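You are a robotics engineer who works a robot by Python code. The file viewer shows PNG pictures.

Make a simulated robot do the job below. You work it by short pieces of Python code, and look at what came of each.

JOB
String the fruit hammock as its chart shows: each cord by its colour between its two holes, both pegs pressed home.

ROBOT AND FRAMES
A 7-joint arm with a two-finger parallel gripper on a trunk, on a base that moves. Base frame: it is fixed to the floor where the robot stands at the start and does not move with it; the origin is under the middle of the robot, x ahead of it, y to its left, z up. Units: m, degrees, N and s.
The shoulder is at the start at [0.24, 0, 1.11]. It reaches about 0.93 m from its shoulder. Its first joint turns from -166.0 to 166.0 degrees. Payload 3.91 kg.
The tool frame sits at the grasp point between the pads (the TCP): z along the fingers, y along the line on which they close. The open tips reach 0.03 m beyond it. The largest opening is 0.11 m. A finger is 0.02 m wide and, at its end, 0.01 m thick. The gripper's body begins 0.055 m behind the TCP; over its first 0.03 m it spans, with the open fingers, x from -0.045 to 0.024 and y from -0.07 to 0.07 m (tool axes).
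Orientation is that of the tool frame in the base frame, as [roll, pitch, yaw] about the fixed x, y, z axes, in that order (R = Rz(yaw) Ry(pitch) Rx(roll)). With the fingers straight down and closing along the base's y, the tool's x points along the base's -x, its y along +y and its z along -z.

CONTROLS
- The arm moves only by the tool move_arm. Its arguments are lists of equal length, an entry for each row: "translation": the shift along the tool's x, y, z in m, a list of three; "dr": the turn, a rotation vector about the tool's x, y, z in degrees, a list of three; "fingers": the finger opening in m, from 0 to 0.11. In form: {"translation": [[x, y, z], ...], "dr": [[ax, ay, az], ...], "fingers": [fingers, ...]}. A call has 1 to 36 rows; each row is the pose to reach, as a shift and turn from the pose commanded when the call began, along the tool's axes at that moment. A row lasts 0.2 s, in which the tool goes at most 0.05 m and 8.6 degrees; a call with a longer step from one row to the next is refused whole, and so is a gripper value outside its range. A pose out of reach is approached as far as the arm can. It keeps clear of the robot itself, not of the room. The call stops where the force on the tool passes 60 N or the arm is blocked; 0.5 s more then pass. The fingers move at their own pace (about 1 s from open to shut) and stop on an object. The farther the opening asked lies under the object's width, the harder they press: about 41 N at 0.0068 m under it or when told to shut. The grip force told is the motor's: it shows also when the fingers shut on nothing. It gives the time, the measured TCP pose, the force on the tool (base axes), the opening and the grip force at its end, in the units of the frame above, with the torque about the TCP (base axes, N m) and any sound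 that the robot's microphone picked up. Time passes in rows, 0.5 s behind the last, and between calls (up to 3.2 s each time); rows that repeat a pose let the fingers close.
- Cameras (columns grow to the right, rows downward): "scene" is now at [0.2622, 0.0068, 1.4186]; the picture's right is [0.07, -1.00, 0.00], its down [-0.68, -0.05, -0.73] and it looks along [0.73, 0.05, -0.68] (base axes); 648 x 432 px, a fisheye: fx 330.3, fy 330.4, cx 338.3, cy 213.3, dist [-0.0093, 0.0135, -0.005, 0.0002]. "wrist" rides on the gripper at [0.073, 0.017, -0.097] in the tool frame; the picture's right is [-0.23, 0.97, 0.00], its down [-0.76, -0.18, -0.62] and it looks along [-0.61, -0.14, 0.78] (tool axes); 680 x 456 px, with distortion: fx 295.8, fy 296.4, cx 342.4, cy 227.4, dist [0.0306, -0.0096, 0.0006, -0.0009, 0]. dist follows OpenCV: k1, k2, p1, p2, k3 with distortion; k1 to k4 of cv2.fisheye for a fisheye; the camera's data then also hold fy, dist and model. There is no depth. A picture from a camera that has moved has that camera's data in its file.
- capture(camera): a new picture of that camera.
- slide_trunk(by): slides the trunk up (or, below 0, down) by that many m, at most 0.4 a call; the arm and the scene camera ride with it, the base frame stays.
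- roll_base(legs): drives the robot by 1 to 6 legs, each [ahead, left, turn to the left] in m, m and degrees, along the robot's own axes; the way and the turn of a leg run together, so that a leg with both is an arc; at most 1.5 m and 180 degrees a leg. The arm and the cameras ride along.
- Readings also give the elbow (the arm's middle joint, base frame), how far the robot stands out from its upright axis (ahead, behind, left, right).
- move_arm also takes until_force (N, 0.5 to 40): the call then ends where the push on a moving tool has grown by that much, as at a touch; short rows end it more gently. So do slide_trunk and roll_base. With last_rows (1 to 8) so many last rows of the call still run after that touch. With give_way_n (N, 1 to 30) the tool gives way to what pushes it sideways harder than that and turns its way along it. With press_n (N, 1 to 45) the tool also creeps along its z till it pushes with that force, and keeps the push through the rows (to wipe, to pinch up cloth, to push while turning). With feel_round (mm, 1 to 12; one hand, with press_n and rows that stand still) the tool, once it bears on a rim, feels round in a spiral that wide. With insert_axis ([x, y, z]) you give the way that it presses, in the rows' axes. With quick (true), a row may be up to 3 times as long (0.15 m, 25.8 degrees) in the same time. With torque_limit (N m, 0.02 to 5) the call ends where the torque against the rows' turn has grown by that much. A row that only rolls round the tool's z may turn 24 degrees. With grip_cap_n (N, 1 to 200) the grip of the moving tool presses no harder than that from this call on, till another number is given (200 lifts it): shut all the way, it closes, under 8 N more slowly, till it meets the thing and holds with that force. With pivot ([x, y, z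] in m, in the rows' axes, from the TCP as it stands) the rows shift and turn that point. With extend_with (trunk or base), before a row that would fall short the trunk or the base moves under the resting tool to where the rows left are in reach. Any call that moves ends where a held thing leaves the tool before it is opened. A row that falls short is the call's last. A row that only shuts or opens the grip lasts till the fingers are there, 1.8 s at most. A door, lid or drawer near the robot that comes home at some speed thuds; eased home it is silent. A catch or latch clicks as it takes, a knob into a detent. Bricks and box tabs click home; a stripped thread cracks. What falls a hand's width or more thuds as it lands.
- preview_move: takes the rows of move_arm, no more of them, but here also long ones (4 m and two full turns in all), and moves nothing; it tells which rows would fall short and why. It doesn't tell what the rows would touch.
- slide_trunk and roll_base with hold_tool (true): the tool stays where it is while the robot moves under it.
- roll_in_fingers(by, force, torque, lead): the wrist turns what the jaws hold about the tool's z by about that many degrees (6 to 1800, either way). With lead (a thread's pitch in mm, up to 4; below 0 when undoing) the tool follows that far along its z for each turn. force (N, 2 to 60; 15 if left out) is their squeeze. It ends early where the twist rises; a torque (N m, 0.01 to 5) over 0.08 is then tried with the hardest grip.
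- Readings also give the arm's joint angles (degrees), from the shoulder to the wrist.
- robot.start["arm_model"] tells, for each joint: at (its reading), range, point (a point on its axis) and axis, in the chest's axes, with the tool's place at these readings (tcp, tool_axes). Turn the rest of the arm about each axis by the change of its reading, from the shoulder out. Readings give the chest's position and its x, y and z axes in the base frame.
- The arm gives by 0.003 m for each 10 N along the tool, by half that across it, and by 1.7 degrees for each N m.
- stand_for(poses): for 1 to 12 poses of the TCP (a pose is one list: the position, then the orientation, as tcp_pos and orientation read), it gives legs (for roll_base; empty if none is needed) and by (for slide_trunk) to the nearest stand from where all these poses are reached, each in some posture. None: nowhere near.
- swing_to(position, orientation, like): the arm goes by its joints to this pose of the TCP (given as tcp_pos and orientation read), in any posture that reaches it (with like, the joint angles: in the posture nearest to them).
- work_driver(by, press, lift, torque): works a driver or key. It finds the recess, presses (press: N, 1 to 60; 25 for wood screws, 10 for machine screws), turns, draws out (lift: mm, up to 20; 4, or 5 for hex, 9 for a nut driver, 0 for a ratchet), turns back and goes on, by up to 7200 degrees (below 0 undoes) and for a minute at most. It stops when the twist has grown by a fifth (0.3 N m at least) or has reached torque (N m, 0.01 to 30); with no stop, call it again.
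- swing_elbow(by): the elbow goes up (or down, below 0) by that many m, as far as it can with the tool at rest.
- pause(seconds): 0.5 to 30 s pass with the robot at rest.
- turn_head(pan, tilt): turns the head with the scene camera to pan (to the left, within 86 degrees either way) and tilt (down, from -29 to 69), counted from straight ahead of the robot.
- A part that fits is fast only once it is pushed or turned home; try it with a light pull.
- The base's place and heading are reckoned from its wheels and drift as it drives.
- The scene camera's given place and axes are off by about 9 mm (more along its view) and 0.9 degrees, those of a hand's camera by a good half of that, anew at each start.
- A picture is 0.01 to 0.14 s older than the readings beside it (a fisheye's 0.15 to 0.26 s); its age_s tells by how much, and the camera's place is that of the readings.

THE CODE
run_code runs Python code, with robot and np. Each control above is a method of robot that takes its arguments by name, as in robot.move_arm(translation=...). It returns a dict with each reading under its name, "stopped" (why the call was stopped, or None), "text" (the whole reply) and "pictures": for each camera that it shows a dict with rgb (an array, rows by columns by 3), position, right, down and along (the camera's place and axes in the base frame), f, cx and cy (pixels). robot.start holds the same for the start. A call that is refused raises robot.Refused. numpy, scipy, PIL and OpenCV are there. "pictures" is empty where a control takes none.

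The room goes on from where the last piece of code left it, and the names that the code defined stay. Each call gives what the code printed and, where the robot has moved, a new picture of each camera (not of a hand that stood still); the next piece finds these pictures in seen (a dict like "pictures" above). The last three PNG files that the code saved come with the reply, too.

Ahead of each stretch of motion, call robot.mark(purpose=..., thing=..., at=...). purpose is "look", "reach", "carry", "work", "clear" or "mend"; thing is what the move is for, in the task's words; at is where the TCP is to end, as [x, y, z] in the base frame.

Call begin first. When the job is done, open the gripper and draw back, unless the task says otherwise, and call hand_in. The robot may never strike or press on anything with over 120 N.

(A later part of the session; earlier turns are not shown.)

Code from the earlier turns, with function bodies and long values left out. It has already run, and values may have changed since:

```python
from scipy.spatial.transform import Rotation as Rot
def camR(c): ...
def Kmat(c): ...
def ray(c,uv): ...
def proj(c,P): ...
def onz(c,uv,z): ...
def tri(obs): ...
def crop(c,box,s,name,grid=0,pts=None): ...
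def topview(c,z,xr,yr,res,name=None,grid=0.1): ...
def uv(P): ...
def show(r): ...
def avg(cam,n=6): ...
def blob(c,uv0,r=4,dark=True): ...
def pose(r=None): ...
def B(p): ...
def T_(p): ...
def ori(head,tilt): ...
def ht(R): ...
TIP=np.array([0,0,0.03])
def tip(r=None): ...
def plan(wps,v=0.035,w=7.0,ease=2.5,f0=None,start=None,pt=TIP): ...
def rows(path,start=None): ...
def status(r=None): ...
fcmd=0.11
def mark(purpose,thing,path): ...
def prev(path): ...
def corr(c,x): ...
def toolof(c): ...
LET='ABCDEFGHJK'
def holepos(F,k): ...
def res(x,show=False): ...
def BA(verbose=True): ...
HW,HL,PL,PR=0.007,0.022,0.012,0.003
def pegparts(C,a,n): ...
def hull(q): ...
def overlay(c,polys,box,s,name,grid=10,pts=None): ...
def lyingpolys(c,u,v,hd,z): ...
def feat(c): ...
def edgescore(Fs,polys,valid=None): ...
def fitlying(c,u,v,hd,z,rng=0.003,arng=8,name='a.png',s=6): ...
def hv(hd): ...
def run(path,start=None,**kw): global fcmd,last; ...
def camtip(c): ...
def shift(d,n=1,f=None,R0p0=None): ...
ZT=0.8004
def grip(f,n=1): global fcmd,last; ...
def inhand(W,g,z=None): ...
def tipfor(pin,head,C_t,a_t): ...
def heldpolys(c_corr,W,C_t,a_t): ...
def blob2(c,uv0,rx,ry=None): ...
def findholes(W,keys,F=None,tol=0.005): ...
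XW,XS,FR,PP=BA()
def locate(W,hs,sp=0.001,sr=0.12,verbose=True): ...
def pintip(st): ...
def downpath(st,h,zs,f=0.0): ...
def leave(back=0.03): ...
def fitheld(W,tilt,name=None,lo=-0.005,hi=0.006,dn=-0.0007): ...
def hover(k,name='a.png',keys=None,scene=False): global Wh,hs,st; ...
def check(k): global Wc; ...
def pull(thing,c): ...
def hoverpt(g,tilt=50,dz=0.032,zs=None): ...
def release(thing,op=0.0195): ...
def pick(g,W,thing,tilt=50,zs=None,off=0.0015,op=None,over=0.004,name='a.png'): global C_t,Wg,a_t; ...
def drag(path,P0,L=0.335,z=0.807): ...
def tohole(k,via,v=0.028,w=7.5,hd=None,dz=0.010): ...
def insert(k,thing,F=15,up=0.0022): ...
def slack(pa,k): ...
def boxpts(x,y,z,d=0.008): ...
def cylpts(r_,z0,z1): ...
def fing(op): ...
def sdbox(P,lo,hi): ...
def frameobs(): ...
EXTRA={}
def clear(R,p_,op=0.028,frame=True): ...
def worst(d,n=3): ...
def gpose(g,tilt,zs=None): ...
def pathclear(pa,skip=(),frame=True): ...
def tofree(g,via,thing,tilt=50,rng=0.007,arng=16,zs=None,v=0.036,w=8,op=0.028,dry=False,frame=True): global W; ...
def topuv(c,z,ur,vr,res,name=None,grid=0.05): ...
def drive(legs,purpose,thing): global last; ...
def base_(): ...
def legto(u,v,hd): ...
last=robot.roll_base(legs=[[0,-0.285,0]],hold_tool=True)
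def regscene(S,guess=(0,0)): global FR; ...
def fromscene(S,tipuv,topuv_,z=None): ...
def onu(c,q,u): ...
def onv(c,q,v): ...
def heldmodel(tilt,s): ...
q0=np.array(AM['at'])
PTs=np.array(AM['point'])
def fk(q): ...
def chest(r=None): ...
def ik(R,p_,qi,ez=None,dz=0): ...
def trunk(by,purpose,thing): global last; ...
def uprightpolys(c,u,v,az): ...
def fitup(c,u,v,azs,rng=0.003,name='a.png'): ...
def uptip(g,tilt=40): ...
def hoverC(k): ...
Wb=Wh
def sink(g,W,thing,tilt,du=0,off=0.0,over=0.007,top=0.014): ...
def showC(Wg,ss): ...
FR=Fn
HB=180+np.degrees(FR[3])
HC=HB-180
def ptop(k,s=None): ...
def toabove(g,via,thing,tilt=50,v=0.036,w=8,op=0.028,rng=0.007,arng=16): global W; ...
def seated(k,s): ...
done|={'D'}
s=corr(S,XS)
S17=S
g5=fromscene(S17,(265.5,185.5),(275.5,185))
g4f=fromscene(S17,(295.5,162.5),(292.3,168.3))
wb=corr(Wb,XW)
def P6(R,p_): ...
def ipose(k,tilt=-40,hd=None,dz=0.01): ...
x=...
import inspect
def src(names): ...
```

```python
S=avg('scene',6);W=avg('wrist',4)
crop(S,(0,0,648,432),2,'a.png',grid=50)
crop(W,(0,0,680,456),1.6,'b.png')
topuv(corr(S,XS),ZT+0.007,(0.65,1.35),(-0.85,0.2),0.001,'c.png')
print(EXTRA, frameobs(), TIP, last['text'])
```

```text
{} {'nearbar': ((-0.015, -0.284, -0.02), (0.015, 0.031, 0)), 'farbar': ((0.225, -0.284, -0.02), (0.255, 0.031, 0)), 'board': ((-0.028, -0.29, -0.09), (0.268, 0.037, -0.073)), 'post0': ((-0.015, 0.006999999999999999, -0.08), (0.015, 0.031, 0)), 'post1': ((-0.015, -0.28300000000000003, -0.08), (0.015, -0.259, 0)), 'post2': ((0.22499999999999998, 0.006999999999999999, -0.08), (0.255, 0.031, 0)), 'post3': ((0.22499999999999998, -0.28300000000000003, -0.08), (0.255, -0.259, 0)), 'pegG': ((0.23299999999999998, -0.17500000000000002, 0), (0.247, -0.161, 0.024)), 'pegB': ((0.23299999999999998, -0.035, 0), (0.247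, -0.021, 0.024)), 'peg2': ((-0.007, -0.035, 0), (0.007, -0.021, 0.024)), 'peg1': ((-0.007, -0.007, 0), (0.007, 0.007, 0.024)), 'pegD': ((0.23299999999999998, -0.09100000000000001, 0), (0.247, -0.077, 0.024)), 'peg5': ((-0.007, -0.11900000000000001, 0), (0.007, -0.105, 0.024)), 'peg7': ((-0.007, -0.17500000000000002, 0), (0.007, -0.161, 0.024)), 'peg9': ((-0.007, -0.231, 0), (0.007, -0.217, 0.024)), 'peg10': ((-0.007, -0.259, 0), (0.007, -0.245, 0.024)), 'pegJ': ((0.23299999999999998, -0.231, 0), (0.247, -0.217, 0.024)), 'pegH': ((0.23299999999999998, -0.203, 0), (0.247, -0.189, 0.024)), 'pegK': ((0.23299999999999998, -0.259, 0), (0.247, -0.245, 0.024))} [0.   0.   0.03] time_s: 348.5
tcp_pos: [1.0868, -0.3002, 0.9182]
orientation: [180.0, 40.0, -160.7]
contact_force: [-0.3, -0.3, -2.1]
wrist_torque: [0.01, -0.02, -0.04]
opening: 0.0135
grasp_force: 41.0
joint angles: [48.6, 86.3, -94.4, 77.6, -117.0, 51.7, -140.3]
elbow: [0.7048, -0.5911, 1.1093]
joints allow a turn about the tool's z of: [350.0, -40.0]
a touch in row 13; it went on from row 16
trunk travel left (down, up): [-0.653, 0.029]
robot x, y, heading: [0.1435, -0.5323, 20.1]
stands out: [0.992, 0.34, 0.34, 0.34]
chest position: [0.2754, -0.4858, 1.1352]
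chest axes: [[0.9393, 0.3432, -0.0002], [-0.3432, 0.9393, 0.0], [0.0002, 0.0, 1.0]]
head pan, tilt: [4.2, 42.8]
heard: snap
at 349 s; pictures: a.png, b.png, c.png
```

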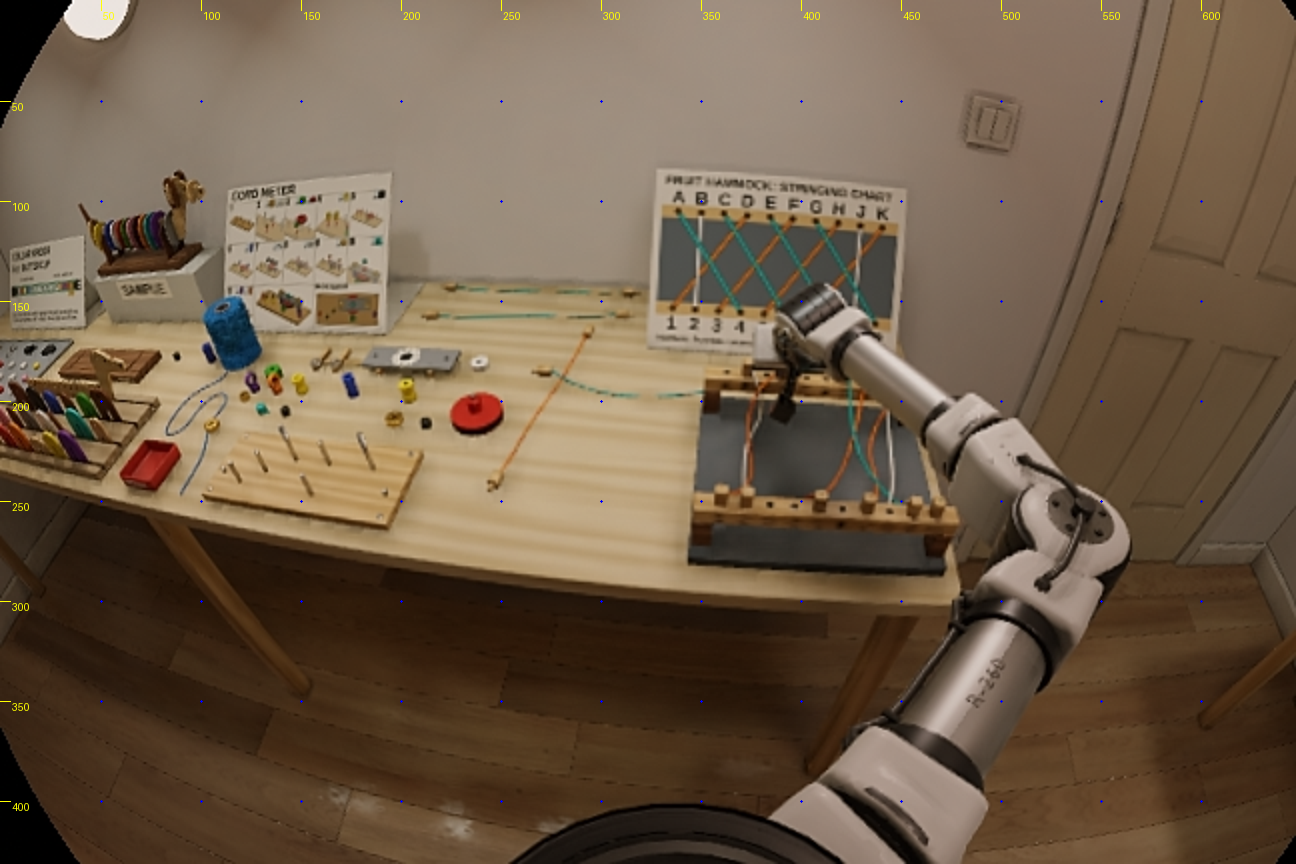

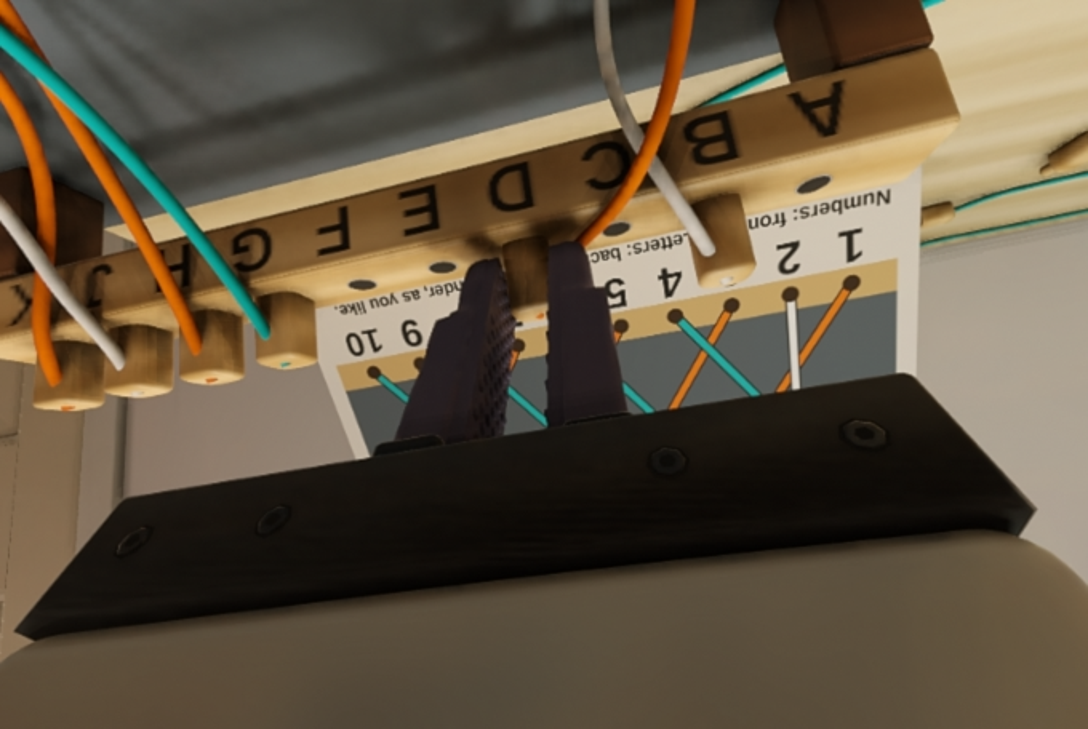

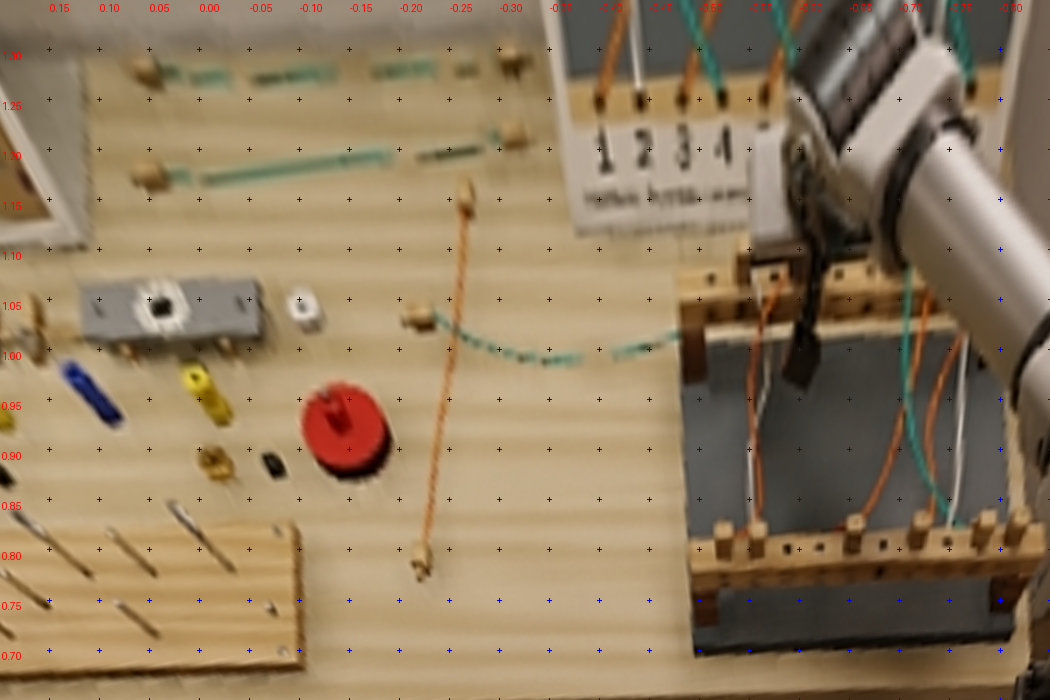

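```python
def PR(t,h,tl):
    R=ori(h,tl);return R,B(t)-R@TIP
def simseq(wps,base,dzt=0,n=36):
    b,_=base_();d=np.array([base[0]-b[0],base[1]-b[1],dzt])
    l=leave()
    pa=plan([(*l,0.02)]+[(np.array(t)-d,h,tl,0.02) for t,h,tl in wps],v=0.04,w=8)
    idx=np.linspace(0,len(pa)-1,min(n,len(pa))).astype(int)
    try: x=robot.preview_move(**rows([pa[i] for i in idx]))
    except Exception as e: print(base,'refused',e);return
    print(base,dzt,x['text'][:600])
    return [ (i+1,(T_(pa[j][1]+pa[j][0]@TIP)+d).round(2).tolist()) for i,j in enumerate(idx)]
hp_=lambda k,dz=0:holepos(FR,k)+[0,0,0.01+dz]
s5=[((1.031,-0.232,0.95),90,45),((1.031,-0.232,0.808),90,50),((0.88,-0.3,1.17),130,10),((0.86,-0.45,1.05),160,-20),(hp_('E',0.04),HB,-40),(hp_('E'),HB,-40),(hp_('E',0.06),HB,-40),((0.84,-0.4,0.9),110,45),((0.84,-0.4,0.808),100,50),((0.82,-0.5,1.1),140,0),(hp_(8,0.05),HB,-40),(hp_(8),HB,-40)]
for base in [(0.12,-0.47),(0.12,-0.42),(0.12,-0.38),(0.10,-0.42)]:
    o=simseq(s5,base)
print(o)
```

```text
(0.12, -0.47) 0 would fall short: row 36 (row 36: the arm would meet the robot's body; short by 0.031 m and 0.0 degrees; another posture of the arm reaches the last pose; with extend_with the robot looks for a place from which the rows are in reach)
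(0.12, -0.42) 0 would fall short: row 35, 36 (row 35: the arm would meet the robot's body; short by 0.009 m and 1.0 degrees; another posture of the arm reaches the last pose; with extend_with the robot looks for a place from which the rows are in reach)
(0.12, -0.38) 0 would fall short: row 35, 36 (row 35: the arm would meet the robot's body; short by 0.021 m and 3.0 degrees; another posture of the arm reaches the last pose; with extend_with the robot looks for a place from which the rows are in reach)
(0.1, -0.42) 0 would fall short: row 36 (row 36: the arm would meet the robot's body; short by 0.018 m and 0.0 degrees; another posture of the arm reaches the last pose; with extend_with the robot looks for a place from which the rows are in reach)
[(1, [1.08, -0.47, 0.9]), (2, [1.06, -0.45, 0.93]), (3, [1.05, -0.42, 0.94]), (4, [1.04, -0.38, 0.94]), (5, [1.04, -0.35, 0.95]), (6, [1.04, -0.32, 0.95]), (7, [1.03, -0.27, 0.95]), (8, [1.03, -0.24, 0.95]), (9, [1.03, -0.23, 0.92]), (10, [1.03, -0.23, 0.82]), (11, [1.0, -0.24, 0.89]), (12, [0.96, -0.25, 1.0]), (13, [0.93, -0.26, 1.07]), (14, [0.9, -0.28, 1.14]), (15, [0.87, -0.33, 1.15]), (16, [0.86, -0.38, 1.11]), (17, [0.86, -0.44, 1.06]), (18, [0.9, -0.54, 1.01]), (19, [0.95, -0.6, 0.98]), (20, [0.97, -0.63, 0.91]), (21, [0.96, -0.61, 0.95]), (22, [0.94, -0.57, 0.95]), (23, [0.91, -0.51, 0.94]), (24, [0.89, -0.48, 0.94]), (25, [0.87, -0.45, 0.93]), (26, [0.84, -0.41, 0.91]), (27, [0.84, -0.4, 0.88]), (28, [0.84, -0.41, 0.86]), (29, [0.84, -0.43, 0.93]), (30, [0.83, -0.45, 1.0]), (31, [0.82, -0.49, 1.09]), (32, [0.81, -0.53, 1.1]), (33, [0.79, -0.58, 1.07]), (34, [0.76, -0.67, 1.02]), (35, [0.74, -0.72, 0.96]), (36, [0.74, -0.72, 0.89])]
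at 349 s; pictures: scene, wrist
```

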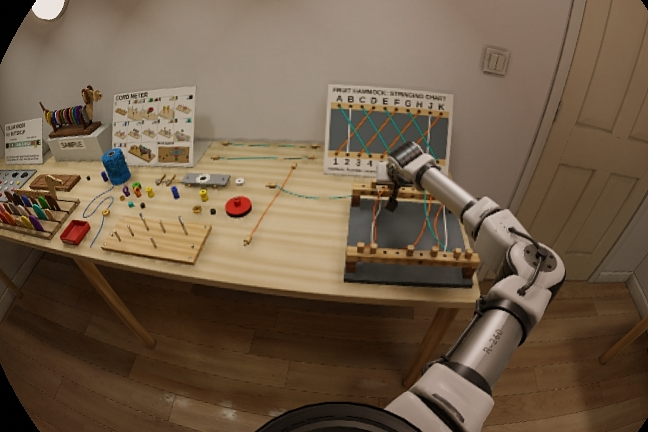

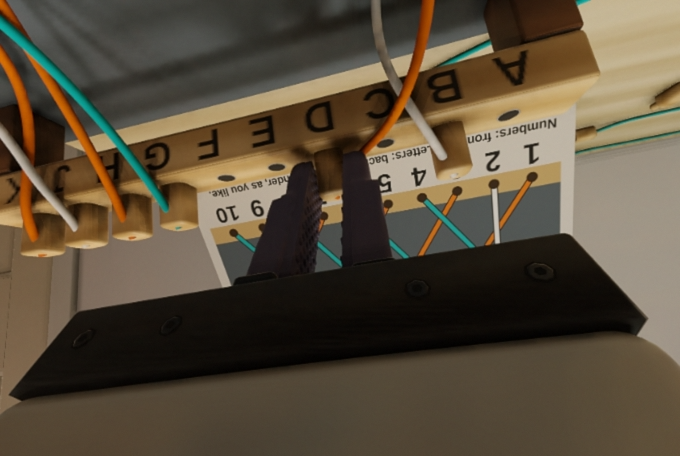

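```python
for t in (50,54,58): print(t,worst(clear(*gpose((0.84,-0.4,100),t))))
for base,dzt in [((0.09,-0.47),0),((0.08,-0.47),0),((0.08,-0.47),-0.06),((0.09,-0.47),-0.06),((0.10,-0.47),-0.06),((0.09,-0.50),-0.06),((0.09,-0.44),-0.06),((0.07,-0.47),-0.1),((0.10,-0.47),0.025)]:
    o=simseq(s5,base,dzt)
```

```text
50 [('board', 0.017), ('table', 0.028), ('post2', 0.035)]
54 [('board', 0.011), ('table', 0.022), ('post2', 0.034)]
58 [('board', 0.004), ('table', 0.015), ('post2', 0.034)]
(0.09, -0.47) 0 would fall short: row 6, 7, 8 (row 6: the arm is stretched; short by 0.016 m and 8.0 degrees; another posture of the arm reaches the last pose; with extend_with the robot looks for a place from which the rows are in reach)
(0.08, -0.47) 0 would fall short: row 6, 7, 8, 9, 10 (row 6: the arm is stretched; short by 0.03 m and 14.0 degrees; another posture of the arm reaches the last pose; with extend_with the robot looks for a place from which the rows are in reach)
(0.08, -0.47) -0.06 would fall short: row 6, 7, 8, 9, 10 (row 6: the arm is stretched; short by 0.033 m and 16.0 degrees; another posture of the arm reaches the last pose; with extend_with the robot looks for a place from which the rows are in reach)
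(0.09, -0.47) -0.06 would fall short: row 6, 7, 8 (row 6: the arm is stretched; short by 0.024 m and 11.0 degrees; another posture of the arm reaches the last pose; with extend_with the robot looks for a place from which the rows are in reach)
(0.1, -0.47) -0.06 would fall short: row 6, 7, 8 (row 6: the arm is stretched; short by 0.011 m and 5.0 degrees; another posture of the arm reaches the last pose; with extend_with the robot looks for a place from which the rows are in reach)
(0.09, -0.5) -0.06 would fall short: row 6, 7, 8, 9 (row 6: the arm is stretched; short by 0.028 m and 12.0 degrees; another posture of the arm reaches the last pose; with extend_with the robot looks for a place from which the rows are in reach)
(0.09, -0.44) -0.06 would fall short: row 6, 7, 8 (row 6: the arm is stretched; short by 0.018 m and 10.0 degrees; another posture of the arm reaches the last pose; with extend_with the robot looks for a place from which the rows are in reach)
(0.07, -0.47) -0.1 would fall short: row 5, 6, 7, 8, 9, 10, 11 (row 5: the arm is stretched; short by 0.011 m and 4.0 degrees; another posture of the arm reaches the last pose; with extend_with the robot looks for a place from which the rows are in reach)
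(0.1, -0.47) 0.025 would fall short: row 7 (row 7: the arm is stretched; short by 0.042 m and 22.0 degrees; another posture of the arm reaches the last pose; with extend_with the robot looks for a place from which the rows are in reach)
at 349 s; pictures: scene, wrist
```

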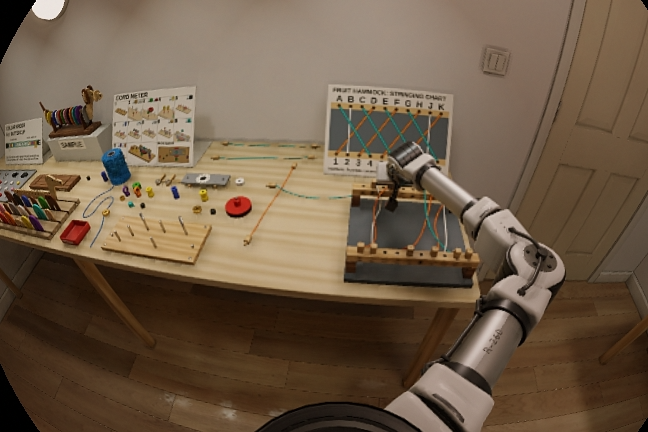

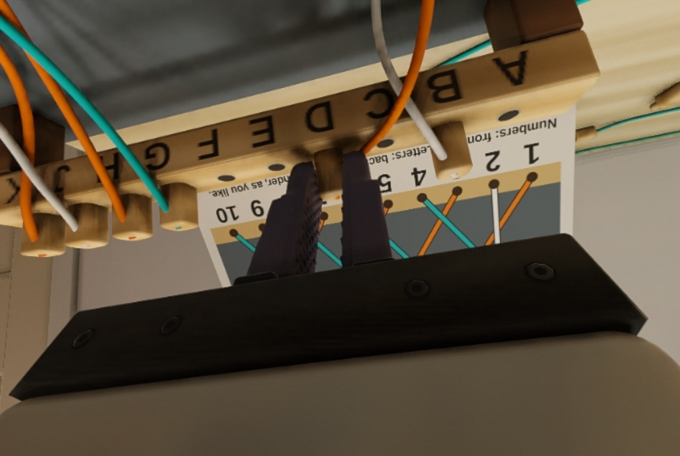

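```python
s5=[((0.98,-0.42,0.97),130,-10),((1.01,-0.3,0.95),85,35),((1.031,-0.232,0.90),78,48),((1.031,-0.232,0.808),78,50),((0.88,-0.3,1.17),130,10),((0.86,-0.45,1.05),160,-20),(hp_('E',0.04),HB,-40),(hp_('E'),HB,-40),(hp_('E',0.06),HB,-40),((0.84,-0.4,0.9),110,45),((0.84,-0.4,0.808),100,50),((0.82,-0.5,1.1),140,0),(hp_(8,0.05),HB,-40),(hp_(8),HB,-40)]
s4=[((0.9,-0.45,1.0),120,0),((1.08,-0.3,0.95),20,40),((1.15,-0.277,0.86),-3,50),((1.15,-0.277,0.808),-3,50),((1.0,-0.3,1.0),30,35),((0.9,-0.45,1.08),130,-10),(hp_('F',0.04),HB,-40),(hp_('F'),HB,-40),(hp_('F',0.06),HB,-40),((0.84,-0.4,0.9),110,45),((0.84,-0.4,0.808),100,50),((0.82,-0.5,1.1),140,0),(hp_(3,0.05),HB,-40),(hp_(3),HB,-40)]
for base in [(0.08,-0.46),(0.07,-0.45),(0.08,-0.43),(0.07,-0.42)]:
    o=simseq(s5,base);o2=simseq(s4,base)
print(o);print(o2)
```

```text
(0.08, -0.46) 0 every row is in reach
(0.08, -0.46) 0 would fall short: row 11, 12, 13 (row 11: joint 7 at its end (1 is at the shoulder); short by 0.033 m and 129.0 degrees; another posture of the arm reaches the last pose; with extend_with the robot looks for a place from which the rows are in reach)
(0.07, -0.45) 0 every row is in reach
(0.07, -0.45) 0 would fall short: row 11, 12, 13 (row 11: joint 7 at its end (1 is at the shoulder); short by 0.034 m and 133.0 degrees; another posture of the arm reaches the last pose; with extend_with the robot looks for a place from which the rows are in reach)
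(0.08, -0.43) 0 every row is in reach
(0.08, -0.43) 0 would fall short: row 11, 12, 13 (row 11: joint 7 at its end (1 is at the shoulder); short by 0.033 m and 129.0 degrees; another posture of the arm reaches the last pose; with extend_with the robot looks for a place from which the rows are in reach)
(0.07, -0.42) 0 every row is in reach
(0.07, -0.42) 0 would fall short: row 11, 12, 13 (row 11: joint 7 at its end (1 is at the shoulder); short by 0.034 m and 133.0 degrees; another posture of the arm reaches the last pose; with extend_with the robot looks for a place from which the rows are in reach)
[(1, [1.05, -0.47, 0.9]), (2, [1.02, -0.46, 0.94]), (3, [1.0, -0.45, 0.96]), (4, [0.98, -0.44, 0.97]), (5, [0.98, -0.42, 0.97]), (6, [0.99, -0.39, 0.97]), (7, [0.99, -0.36, 0.96]), (8, [1.0, -0.32, 0.96]), (9, [1.03, -0.24, 0.91]), (10, [1.03, -0.23, 0.83]), (11, [1.0, -0.24, 0.89]), (12, [0.97, -0.25, 0.97]), (13, [0.94, -0.26, 1.04]), (14, [0.9, -0.28, 1.14]), (15, [0.88, -0.3, 1.17]), (16, [0.86, -0.38, 1.11]), (17, [0.86, -0.44, 1.06]), (18, [0.88, -0.51, 1.02]), (19, [0.95, -0.59, 0.98]), (20, [0.97, -0.63, 0.92]), (21, [0.96, -0.61, 0.95]), (22, [0.94, -0.57, 0.95]), (23, [0.92, -0.53, 0.95]), (24, [0.89, -0.48, 0.94]), (25, [0.87, -0.45, 0.93]), (26, [0.84, -0.41, 0.91]), (27, [0.84, -0.4, 0.88]), (28, [0.84, -0.4, 0.82]), (29, [0.84, -0.43, 0.93]), (30, [0.83, -0.45, 1.0]), (31, [0.82, -0.49, 1.09]), (32, [0.81, -0.53, 1.1]), (33, [0.79, -0.58, 1.07]), (34, [0.76, -0.67, 1.02]), (35, [0.74, -0.72, 0.96]), (36, [0.74, -0.72, 0.89])]
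[(1, [1.05, -0.47, 0.9]), (2, [1.01, -0.47, 0.94]), (3, [0.95, -0.46, 0.98]), (4, [0.91, -0.46, 0.99]), (5, [0.9, -0.45, 1.0]), (6, [0.91, -0.44, 1.0]), (7, [0.94, -0.41, 0.99]), (8, [0.98, -0.37, 0.98]), (9, [1.03, -0.33, 0.97]), (10, [1.07, -0.3, 0.95]), (11, [1.13, -0.28, 0.9]), (12, [1.14, -0.28, 0.82]), (13, [1.07, -0.29, 0.92]), (14, [1.0, -0.3, 1.0]), (15, [0.97, -0.32, 1.02]), (16, [0.94, -0.34, 1.05]), (17, [0.92, -0.37, 1.07]), (18, [0.9, -0.41, 1.08]), (19, [0.9, -0.44, 1.08]), (20, [0.91, -0.5, 1.07]), (21, [0.94, -0.58, 1.02]), (22, [0.98, -0.65, 0.94]), (23, [0.98, -0.65, 0.93]), (24, [0.95, -0.6, 0.95]), (25, [0.91, -0.54, 0.94]), (26, [0.88, -0.48, 0.94]), (27, [0.86, -0.43, 0.92]), (28, [0.84, -0.4, 0.91]), (29, [0.84, -0.4, 0.82]), (30, [0.84, -0.43, 0.91]), (31, [0.83, -0.46, 1.02]), (32, [0.82, -0.48, 1.08]), (33, [0.81, -0.52, 1.09]), (34, [0.77, -0.55, 1.05]), (35, [0.73, -0.58, 0.96]), (36, [0.73, -0.58, 0.89])]
at 349 s; pictures: scene, wrist
```

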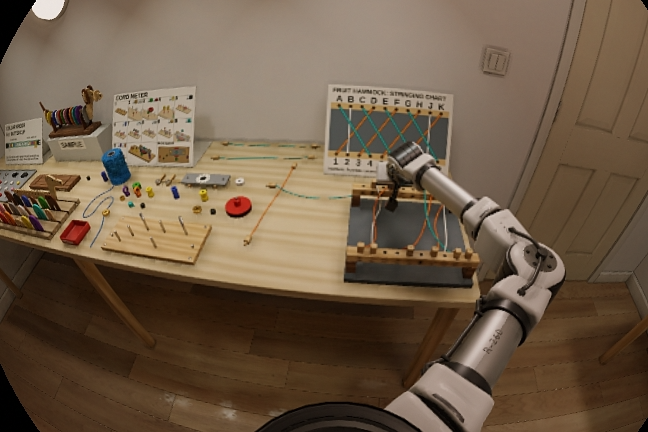

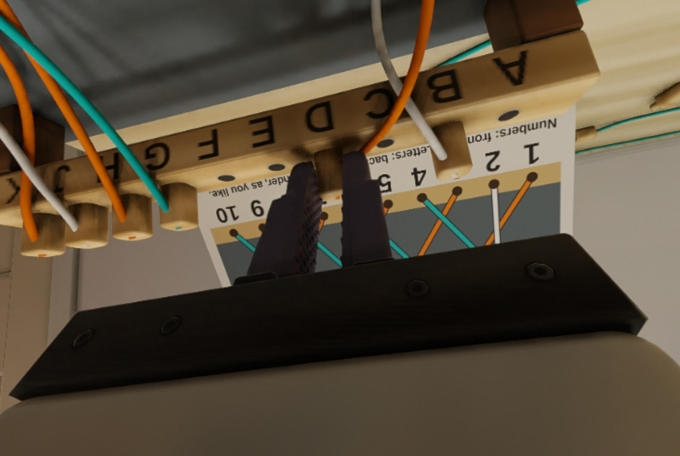

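```python
release('third orange cord peg in hole D',0.0195)
b,hd0=base_();d=np.array([0.08-b[0],-0.455-b[1],0])
l=leave()
pa=plan([(*l,fcmd),((0.93,-0.53,0.965),150,-20,0.028),((0.92,-0.42,0.965),105,20,0.028),(np.array([1.026,-0.25,0.925])-d,80,46,0.028)],v=0.036,w=8)
pathclear(pa[3:]);x=prev(pa);assert x['text']=='every row is in reach'
mark('reach','second teal cord, left peg',pa);run(pa)
drive([legto(0.08,-0.455,hd0)],'reach','second teal cord, left peg')
S=avg('scene',6);W=avg('wrist',4)
Fn=regscene(S)
crop(S,(200,120,520,340),4,'a.png',grid=20,pts=proj(corr(S,XS),[B(holepos(Fn,k)) for k in list(range(1,11))+list(LET)]))
topuv(corr(W,XW),ZT+0.007,(0.85,1.25),(-0.5,0.0),0.0005,'b.png')
```

```text
t 349.4 stop None tip [ 0.9755 -0.5995  0.8969] head/tilt/roll [-177.4  -40.     0. ] F [0.  0.4 0. ] open 0.0195 grip 0.1 q [48.6, 86.4, -94.3, 77.6, -116.9, 51.7, -140.4] elbow [ 0.503 -0.77   1.11 ] trunk [-0.653, 0.029]
['mean force: [0.08, -0.13, -0.9]', "joints allow a turn about the tool's z of: [350.0, -40.0]"]
clear [('pegB', 0.069), ('pegD', 0.074), ('farbar', 0.076), ('post2', 0.076)]
21 every row is in reach
t 353.9 stop None tip [ 0.9294 -0.3447  0.9253] head/tilt/roll [79.7 45.9 -0.3] F [0.6 0.3 0.1] open 0.0275 grip 0.2 q [25.4, 75.9, -69.4, 52.2, -75.8, 70.3, -57.9] elbow [ 0.567 -0.641  1.061] trunk [-0.653, 0.029]
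["joints allow a turn about the tool's z of: [230.0, -110.0]"]
t 355.6 stop None tip [ 1.0252 -0.2462  0.9251] head/tilt/roll [79.9 45.9 -0.3] F [-0.4  0.3  0.7] open 0.0275 grip 0.0 q [25.3, 75.9, -69.4, 52.1, -75.7, 70.3, -58.1] elbow [ 0.659 -0.541  1.061] trunk [-0.651, 0.032]
base [ 0.0843 -0.4566  0.    ] 20.2
[3, 4, 6, 8, 'A', 'F'] rms 0.72 change [-0.0034  0.0011] 0.47586852747830766
at 356 s; pictures: scene, wrist, a.png, b.png
```

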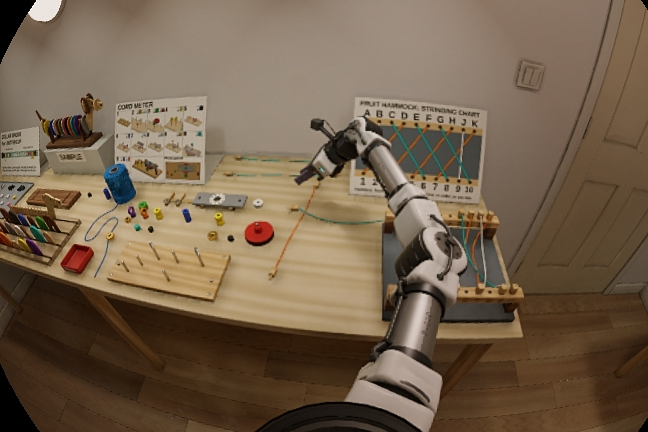

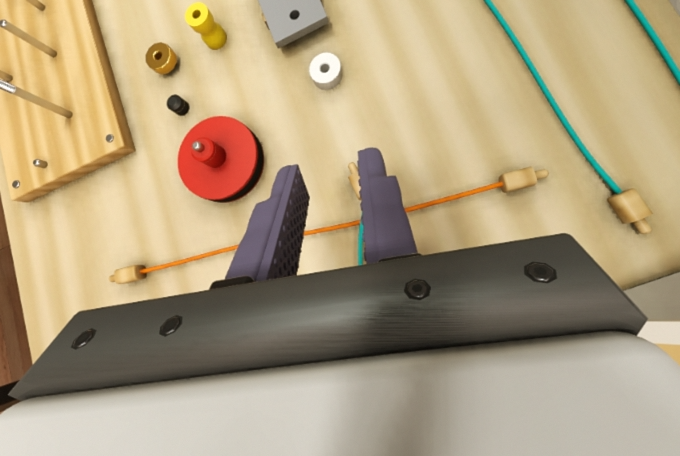

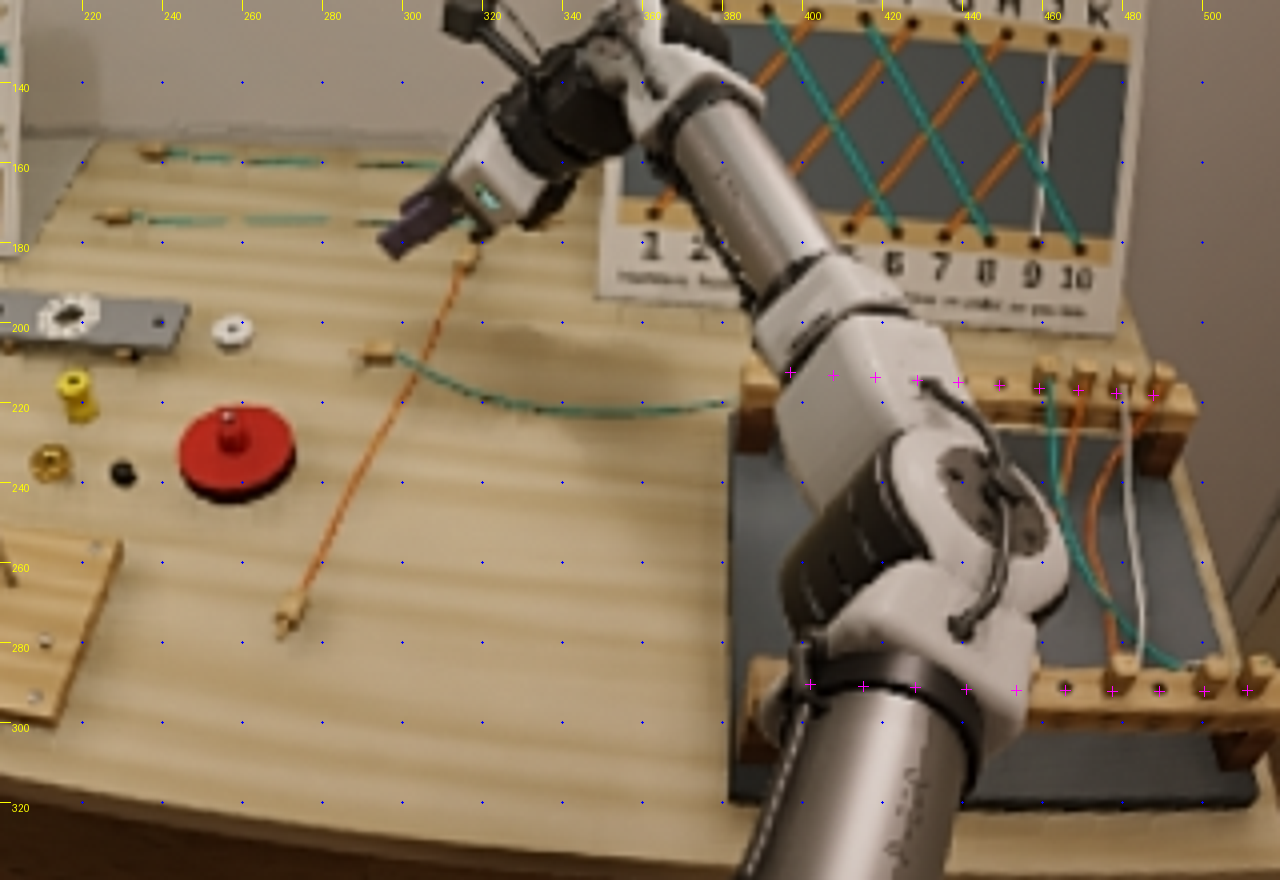

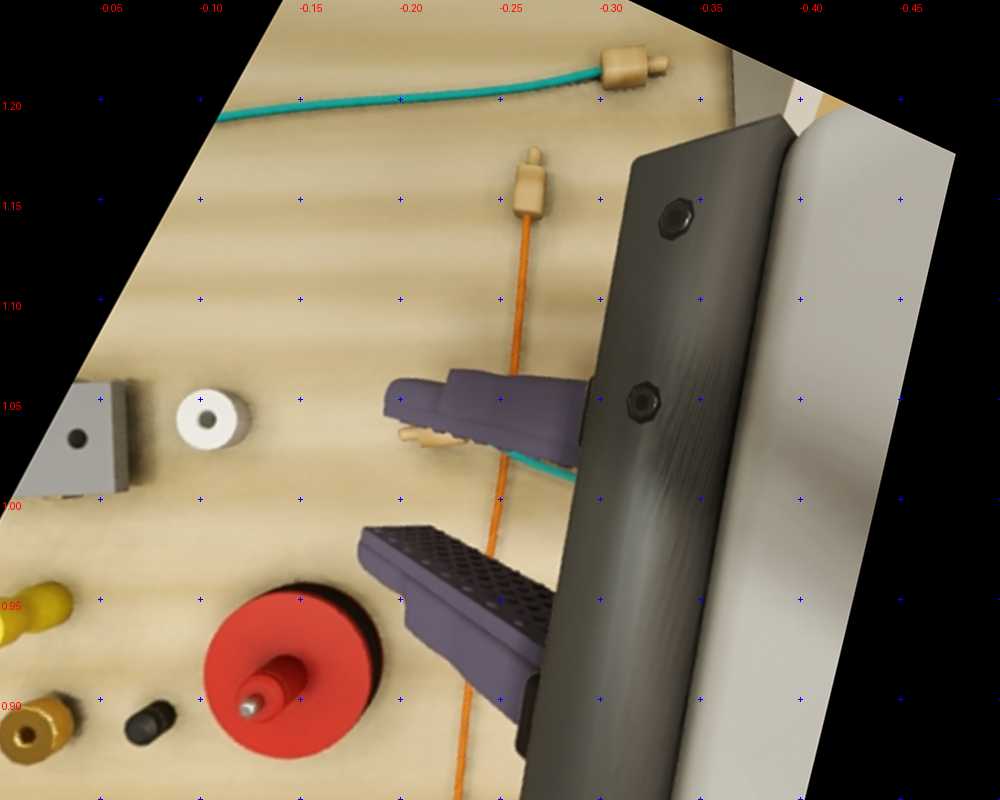

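```python
g=(1.033,-0.222,91)
hp=hoverpt(g)
pa=plan([(hp,83,50,0.028)],v=0.025)
print(worst(clear(*gpose((g[0],g[1],83),50))));x=prev(pa+plan([((g[0],g[1],0.80),83,50,0.028)],start=pa[-1][:2]));assert x['text']=='every row is in reach'
mark('reach','second teal cord, left peg',pa);run(pa)
W=avg('wrist',4);g=fitlying(corr(W,XW),*g,ZT+HW,rng=0.006,arng=16)
```

```text
[('table', 0.028), ('farbar', 0.059), ('post2', 0.059)]
11 every row is in reach
t 357.4 stop None tip [ 1.0346 -0.2251  0.8416] head/tilt/roll [83.1 50.1  0.1] F [ 0.3 -0.2 -0.4] open 0.0275 grip 0.0 q [17.1, 70.5, -66.7, 35.7, -72.1, 68.5, -75.3] elbow [ 0.659 -0.491  1.031] trunk [-0.651, 0.032]
["joints allow a turn about the tool's z of: [250.0, -90.0]"]
Traceback (most recent call last):
  File "code16", line 52, in fitlying
    for h in np.arange(-arng,arng+.1,8)/3: best.append((f([a,b,h]),a,b,h))
                                                        ~^^^^^^^^^
  File "code16", line 48, in <lambda>
    f=lambda x:-edgescore(Fs,lyingpolys(c,u+x[0]*1e-3,v+x[1]*1e-3,hd+x[2]*3,z))
                             ~~~~~~~~~~^^^^^^^^^^^^^^^^^^^^^^^^^^^^^^^^^^^^^^^
  File "code16", line 24, in lyingpolys
    return [hull(proj(c,x)) for x in pegparts(B([u,v,z]),a,Z)]
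                                     ~~~~~~~~^^^^^^^^^^^^^^^^
  File "code16", line 12, in pegparts
    pin=np.r_[C+a*HL/2+PR*ring,C+a*(HL/2+PL-0.0015)+PR*ring,C+a*(HL/2+PL)+0.0018*ring]
                       ~~^~~~~
TypeError: unsupported operand type(s) for *: 'function' and 'float'
at 357 s; pictures: scene, wrist
```

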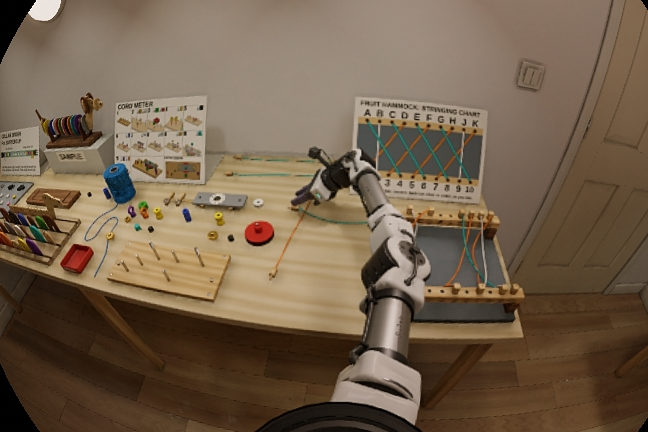

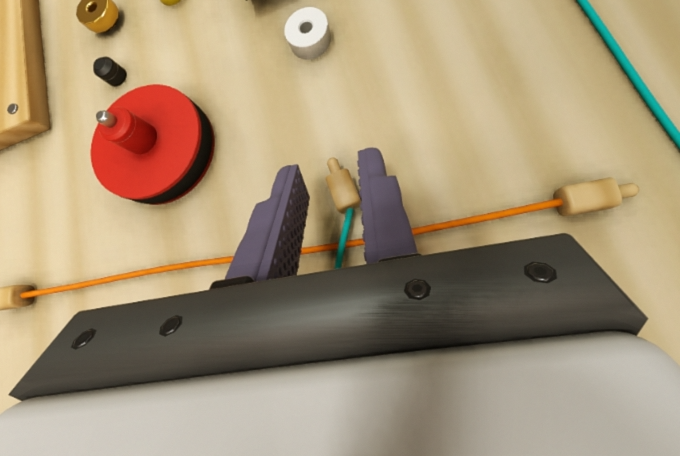

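```python
poseof=PR;PR=0.003
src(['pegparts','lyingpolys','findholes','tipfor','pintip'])
print(HL,HW,PL)
g=fitlying(corr(W,XW),*g,ZT+HW,rng=0.006,arng=16)
```

```text
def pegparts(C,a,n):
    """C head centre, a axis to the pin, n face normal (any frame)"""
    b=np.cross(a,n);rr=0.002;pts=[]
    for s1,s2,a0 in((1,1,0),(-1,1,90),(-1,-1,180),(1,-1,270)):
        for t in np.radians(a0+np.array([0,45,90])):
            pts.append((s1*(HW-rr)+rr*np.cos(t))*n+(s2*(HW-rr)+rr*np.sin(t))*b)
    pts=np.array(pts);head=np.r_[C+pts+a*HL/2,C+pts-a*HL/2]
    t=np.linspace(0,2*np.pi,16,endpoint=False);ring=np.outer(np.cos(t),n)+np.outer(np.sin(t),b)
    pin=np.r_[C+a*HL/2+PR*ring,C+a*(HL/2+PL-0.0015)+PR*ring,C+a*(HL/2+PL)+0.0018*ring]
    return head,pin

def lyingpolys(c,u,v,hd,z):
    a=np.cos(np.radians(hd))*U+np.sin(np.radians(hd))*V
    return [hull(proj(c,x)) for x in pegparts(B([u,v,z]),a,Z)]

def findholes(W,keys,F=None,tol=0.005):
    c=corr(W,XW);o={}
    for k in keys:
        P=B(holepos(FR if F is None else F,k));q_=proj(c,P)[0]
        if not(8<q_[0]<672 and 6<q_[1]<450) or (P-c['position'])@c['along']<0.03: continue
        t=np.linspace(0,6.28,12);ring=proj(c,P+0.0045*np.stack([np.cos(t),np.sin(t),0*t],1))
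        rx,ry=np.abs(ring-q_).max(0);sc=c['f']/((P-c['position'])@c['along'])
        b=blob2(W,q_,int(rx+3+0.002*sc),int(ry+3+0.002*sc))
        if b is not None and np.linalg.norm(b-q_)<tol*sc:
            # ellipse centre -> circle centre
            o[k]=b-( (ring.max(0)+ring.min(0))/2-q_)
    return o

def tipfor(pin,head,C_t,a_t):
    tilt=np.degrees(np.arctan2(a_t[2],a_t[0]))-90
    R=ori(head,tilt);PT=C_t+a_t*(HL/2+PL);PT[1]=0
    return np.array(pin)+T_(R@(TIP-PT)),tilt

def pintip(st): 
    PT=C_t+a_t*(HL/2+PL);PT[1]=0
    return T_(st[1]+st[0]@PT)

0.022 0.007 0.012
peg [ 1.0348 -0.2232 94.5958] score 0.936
at 357 s; pictures: a.png
```

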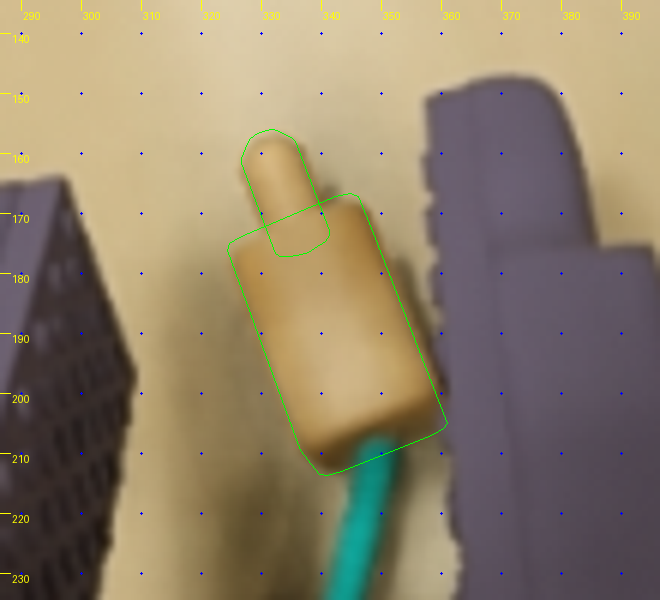

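```python
pick((g[0],g[1],84),W,'second teal cord, left peg',tilt=50,over=0.009,off=0.001)
S=avg('scene',4);crop(S,(250,150,450,290),5,'b.png',grid=20)
```

```text
t 360.5 stop None tip [ 1.0356 -0.2206  0.8074] head/tilt/roll [83.6 49.9  0.1] F [ 0.3 -0.2 -0.5] open 0.0137 grip 41.1 q [12.9, 69.6, -65.6, 27.4, -70.8, 68.4, -81.5] elbow [ 0.664 -0.465  1.022] trunk [-0.651, 0.032]
["joints allow a turn about the tool's z of: [250.0, -90.0]", 'a touch in row 9; it went on from row 10']
camtip [ 1.0357 -0.2212  0.807 ]
held offset mm -0.2 score 0.336
at 361 s; pictures: scene, wrist, a.png, b.png
```

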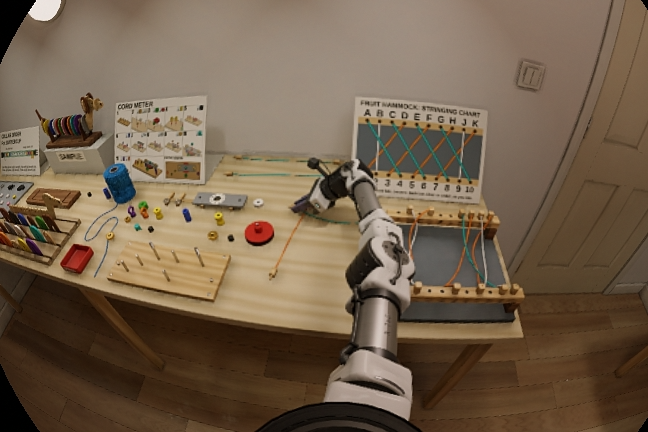

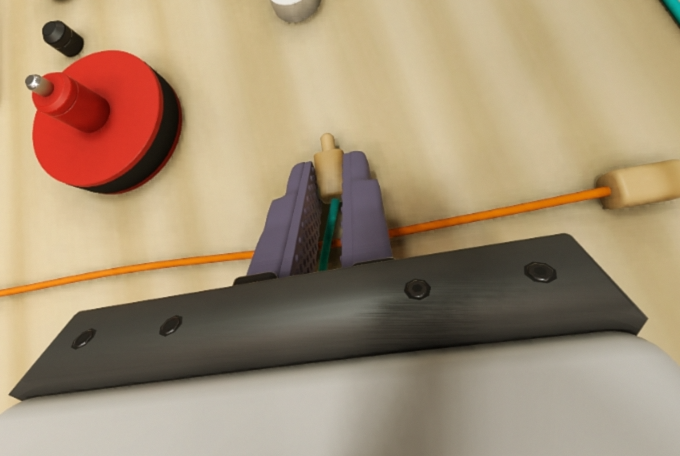

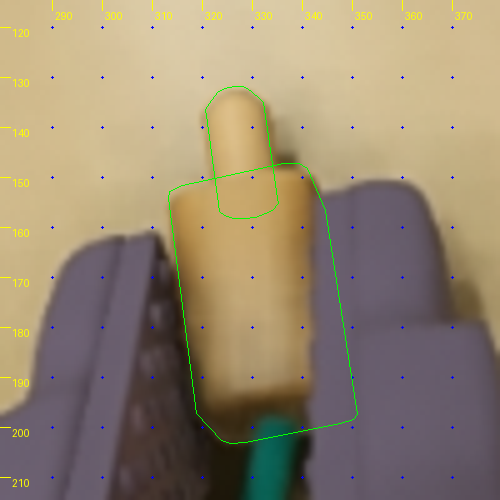

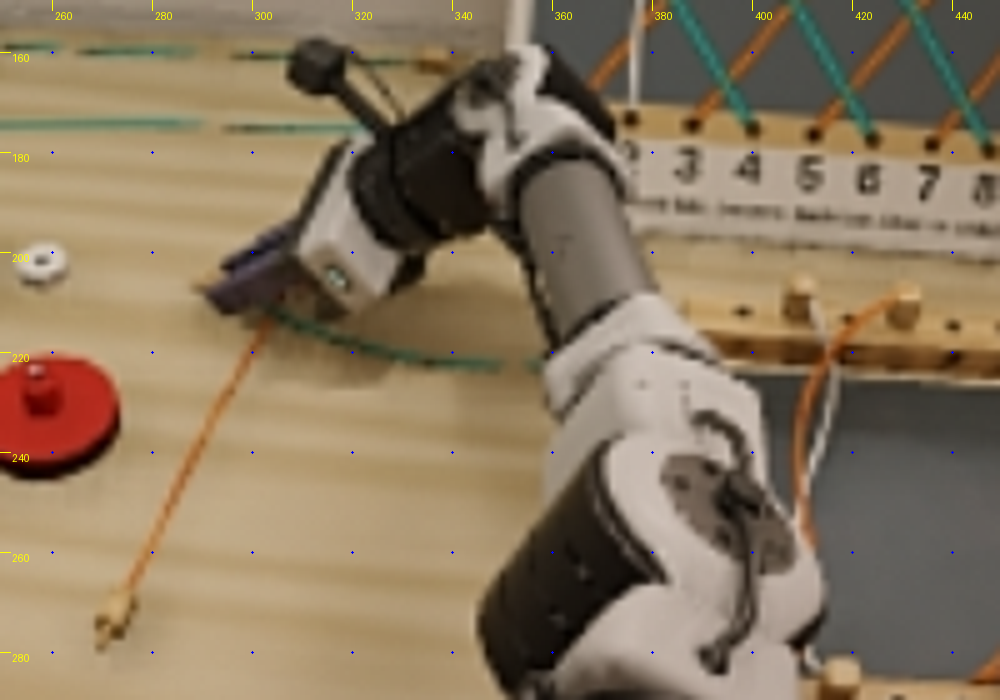

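```python
S=avg('scene',8);Fn=regscene(S)
crop(S,(370,190,540,320),6,'a.png',grid=20,pts=proj(corr(S,XS),[B(holepos(Fn,k)) for k in list(range(1,11))+list(LET)]))
P0=(1.058,-0.565)
via=[((1.02,-0.225,0.89),83,48),((0.975,-0.245,1.05),88,38),((0.90,-0.26,1.10),100,22),((0.80,-0.28,1.115),118,5),((0.78,-0.37,1.12),138,-10),((0.835,-0.52,1.085),162,-28),((0.945,-0.615,0.985),HB,None)]
pa=tohole('E',via,dz=0.016);P=drag(pa,P0);print(len(pa));print(np.c_[P,[T_(p_+R_@TIP) for R_,p_,f in pa[1:]]].round(3));pathclear(pa[2:]);prev(pa)
```

```text
[3, 4, 6, 8, 'A', 'C', 'E', 'F'] rms 0.13 change [-0.0001 -0.0004] 0.15092201691663296
38
[[ 1.057 -0.555  1.032 -0.221  0.829]
 [ 1.057 -0.553  1.027 -0.223  0.854]
 [ 1.057 -0.549  1.022 -0.224  0.881]
 [ 1.056 -0.543  1.016 -0.226  0.907]
 [ 1.055 -0.536  1.011 -0.229  0.934]
 [ 1.053 -0.526  1.006 -0.232  0.96 ]
 [ 1.051 -0.513  0.999 -0.235  0.986]
 [ 1.048 -0.497  0.992 -0.238  1.012]
 [ 1.043 -0.479  0.982 -0.242  1.037]
 [ 1.037 -0.457  0.968 -0.247  1.059]
 [ 1.028 -0.433  0.948 -0.251  1.077]
 [ 1.015 -0.409  0.924 -0.255  1.091]
 [ 0.999 -0.387  0.899 -0.26   1.1  ]
 [ 0.982 -0.369  0.872 -0.264  1.106]
 [ 0.962 -0.353  0.845 -0.268  1.109]
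 [ 0.939 -0.339  0.818 -0.273  1.112]
 [ 0.921 -0.33   0.799 -0.281  1.115]
 [ 0.914 -0.328  0.791 -0.299  1.117]
 [ 0.907 -0.328  0.784 -0.326  1.119]
 [ 0.898 -0.329  0.781 -0.354  1.12 ]
 [ 0.89  -0.332  0.781 -0.383  1.12 ]
 [ 0.887 -0.334  0.785 -0.41   1.117]
 [ 0.887 -0.334  0.793 -0.437  1.112]
 [ 0.886 -0.335  0.804 -0.462  1.106]
 [ 0.885 -0.336  0.815 -0.486  1.098]
 [ 0.885 -0.338  0.828 -0.509  1.09 ]
 [ 0.884 -0.34   0.842 -0.53   1.08 ]
 [ 0.884 -0.341  0.858 -0.549  1.068]
 [ 0.884 -0.341  0.874 -0.566  1.055]
 [ 0.884 -0.341  0.892 -0.58   1.04 ]
 [ 0.884 -0.341  0.909 -0.594  1.024]
 [ 0.884 -0.341  0.926 -0.605  1.007]
 [ 0.884 -0.341  0.943 -0.614  0.987]
 [ 0.884 -0.341  0.96  -0.621  0.967]
 [ 0.884 -0.341  0.973 -0.625  0.945]
 [ 0.884 -0.341  0.974 -0.625  0.929]
 [ 0.884 -0.341  0.974 -0.625  0.923]]
clear [('pegD', 0.03), ('pegG', 0.039), ('farbar', 0.05), ('pegB', 0.061)]
38 every row is in reach
at 361 s; pictures: scene, wrist, a.png
```

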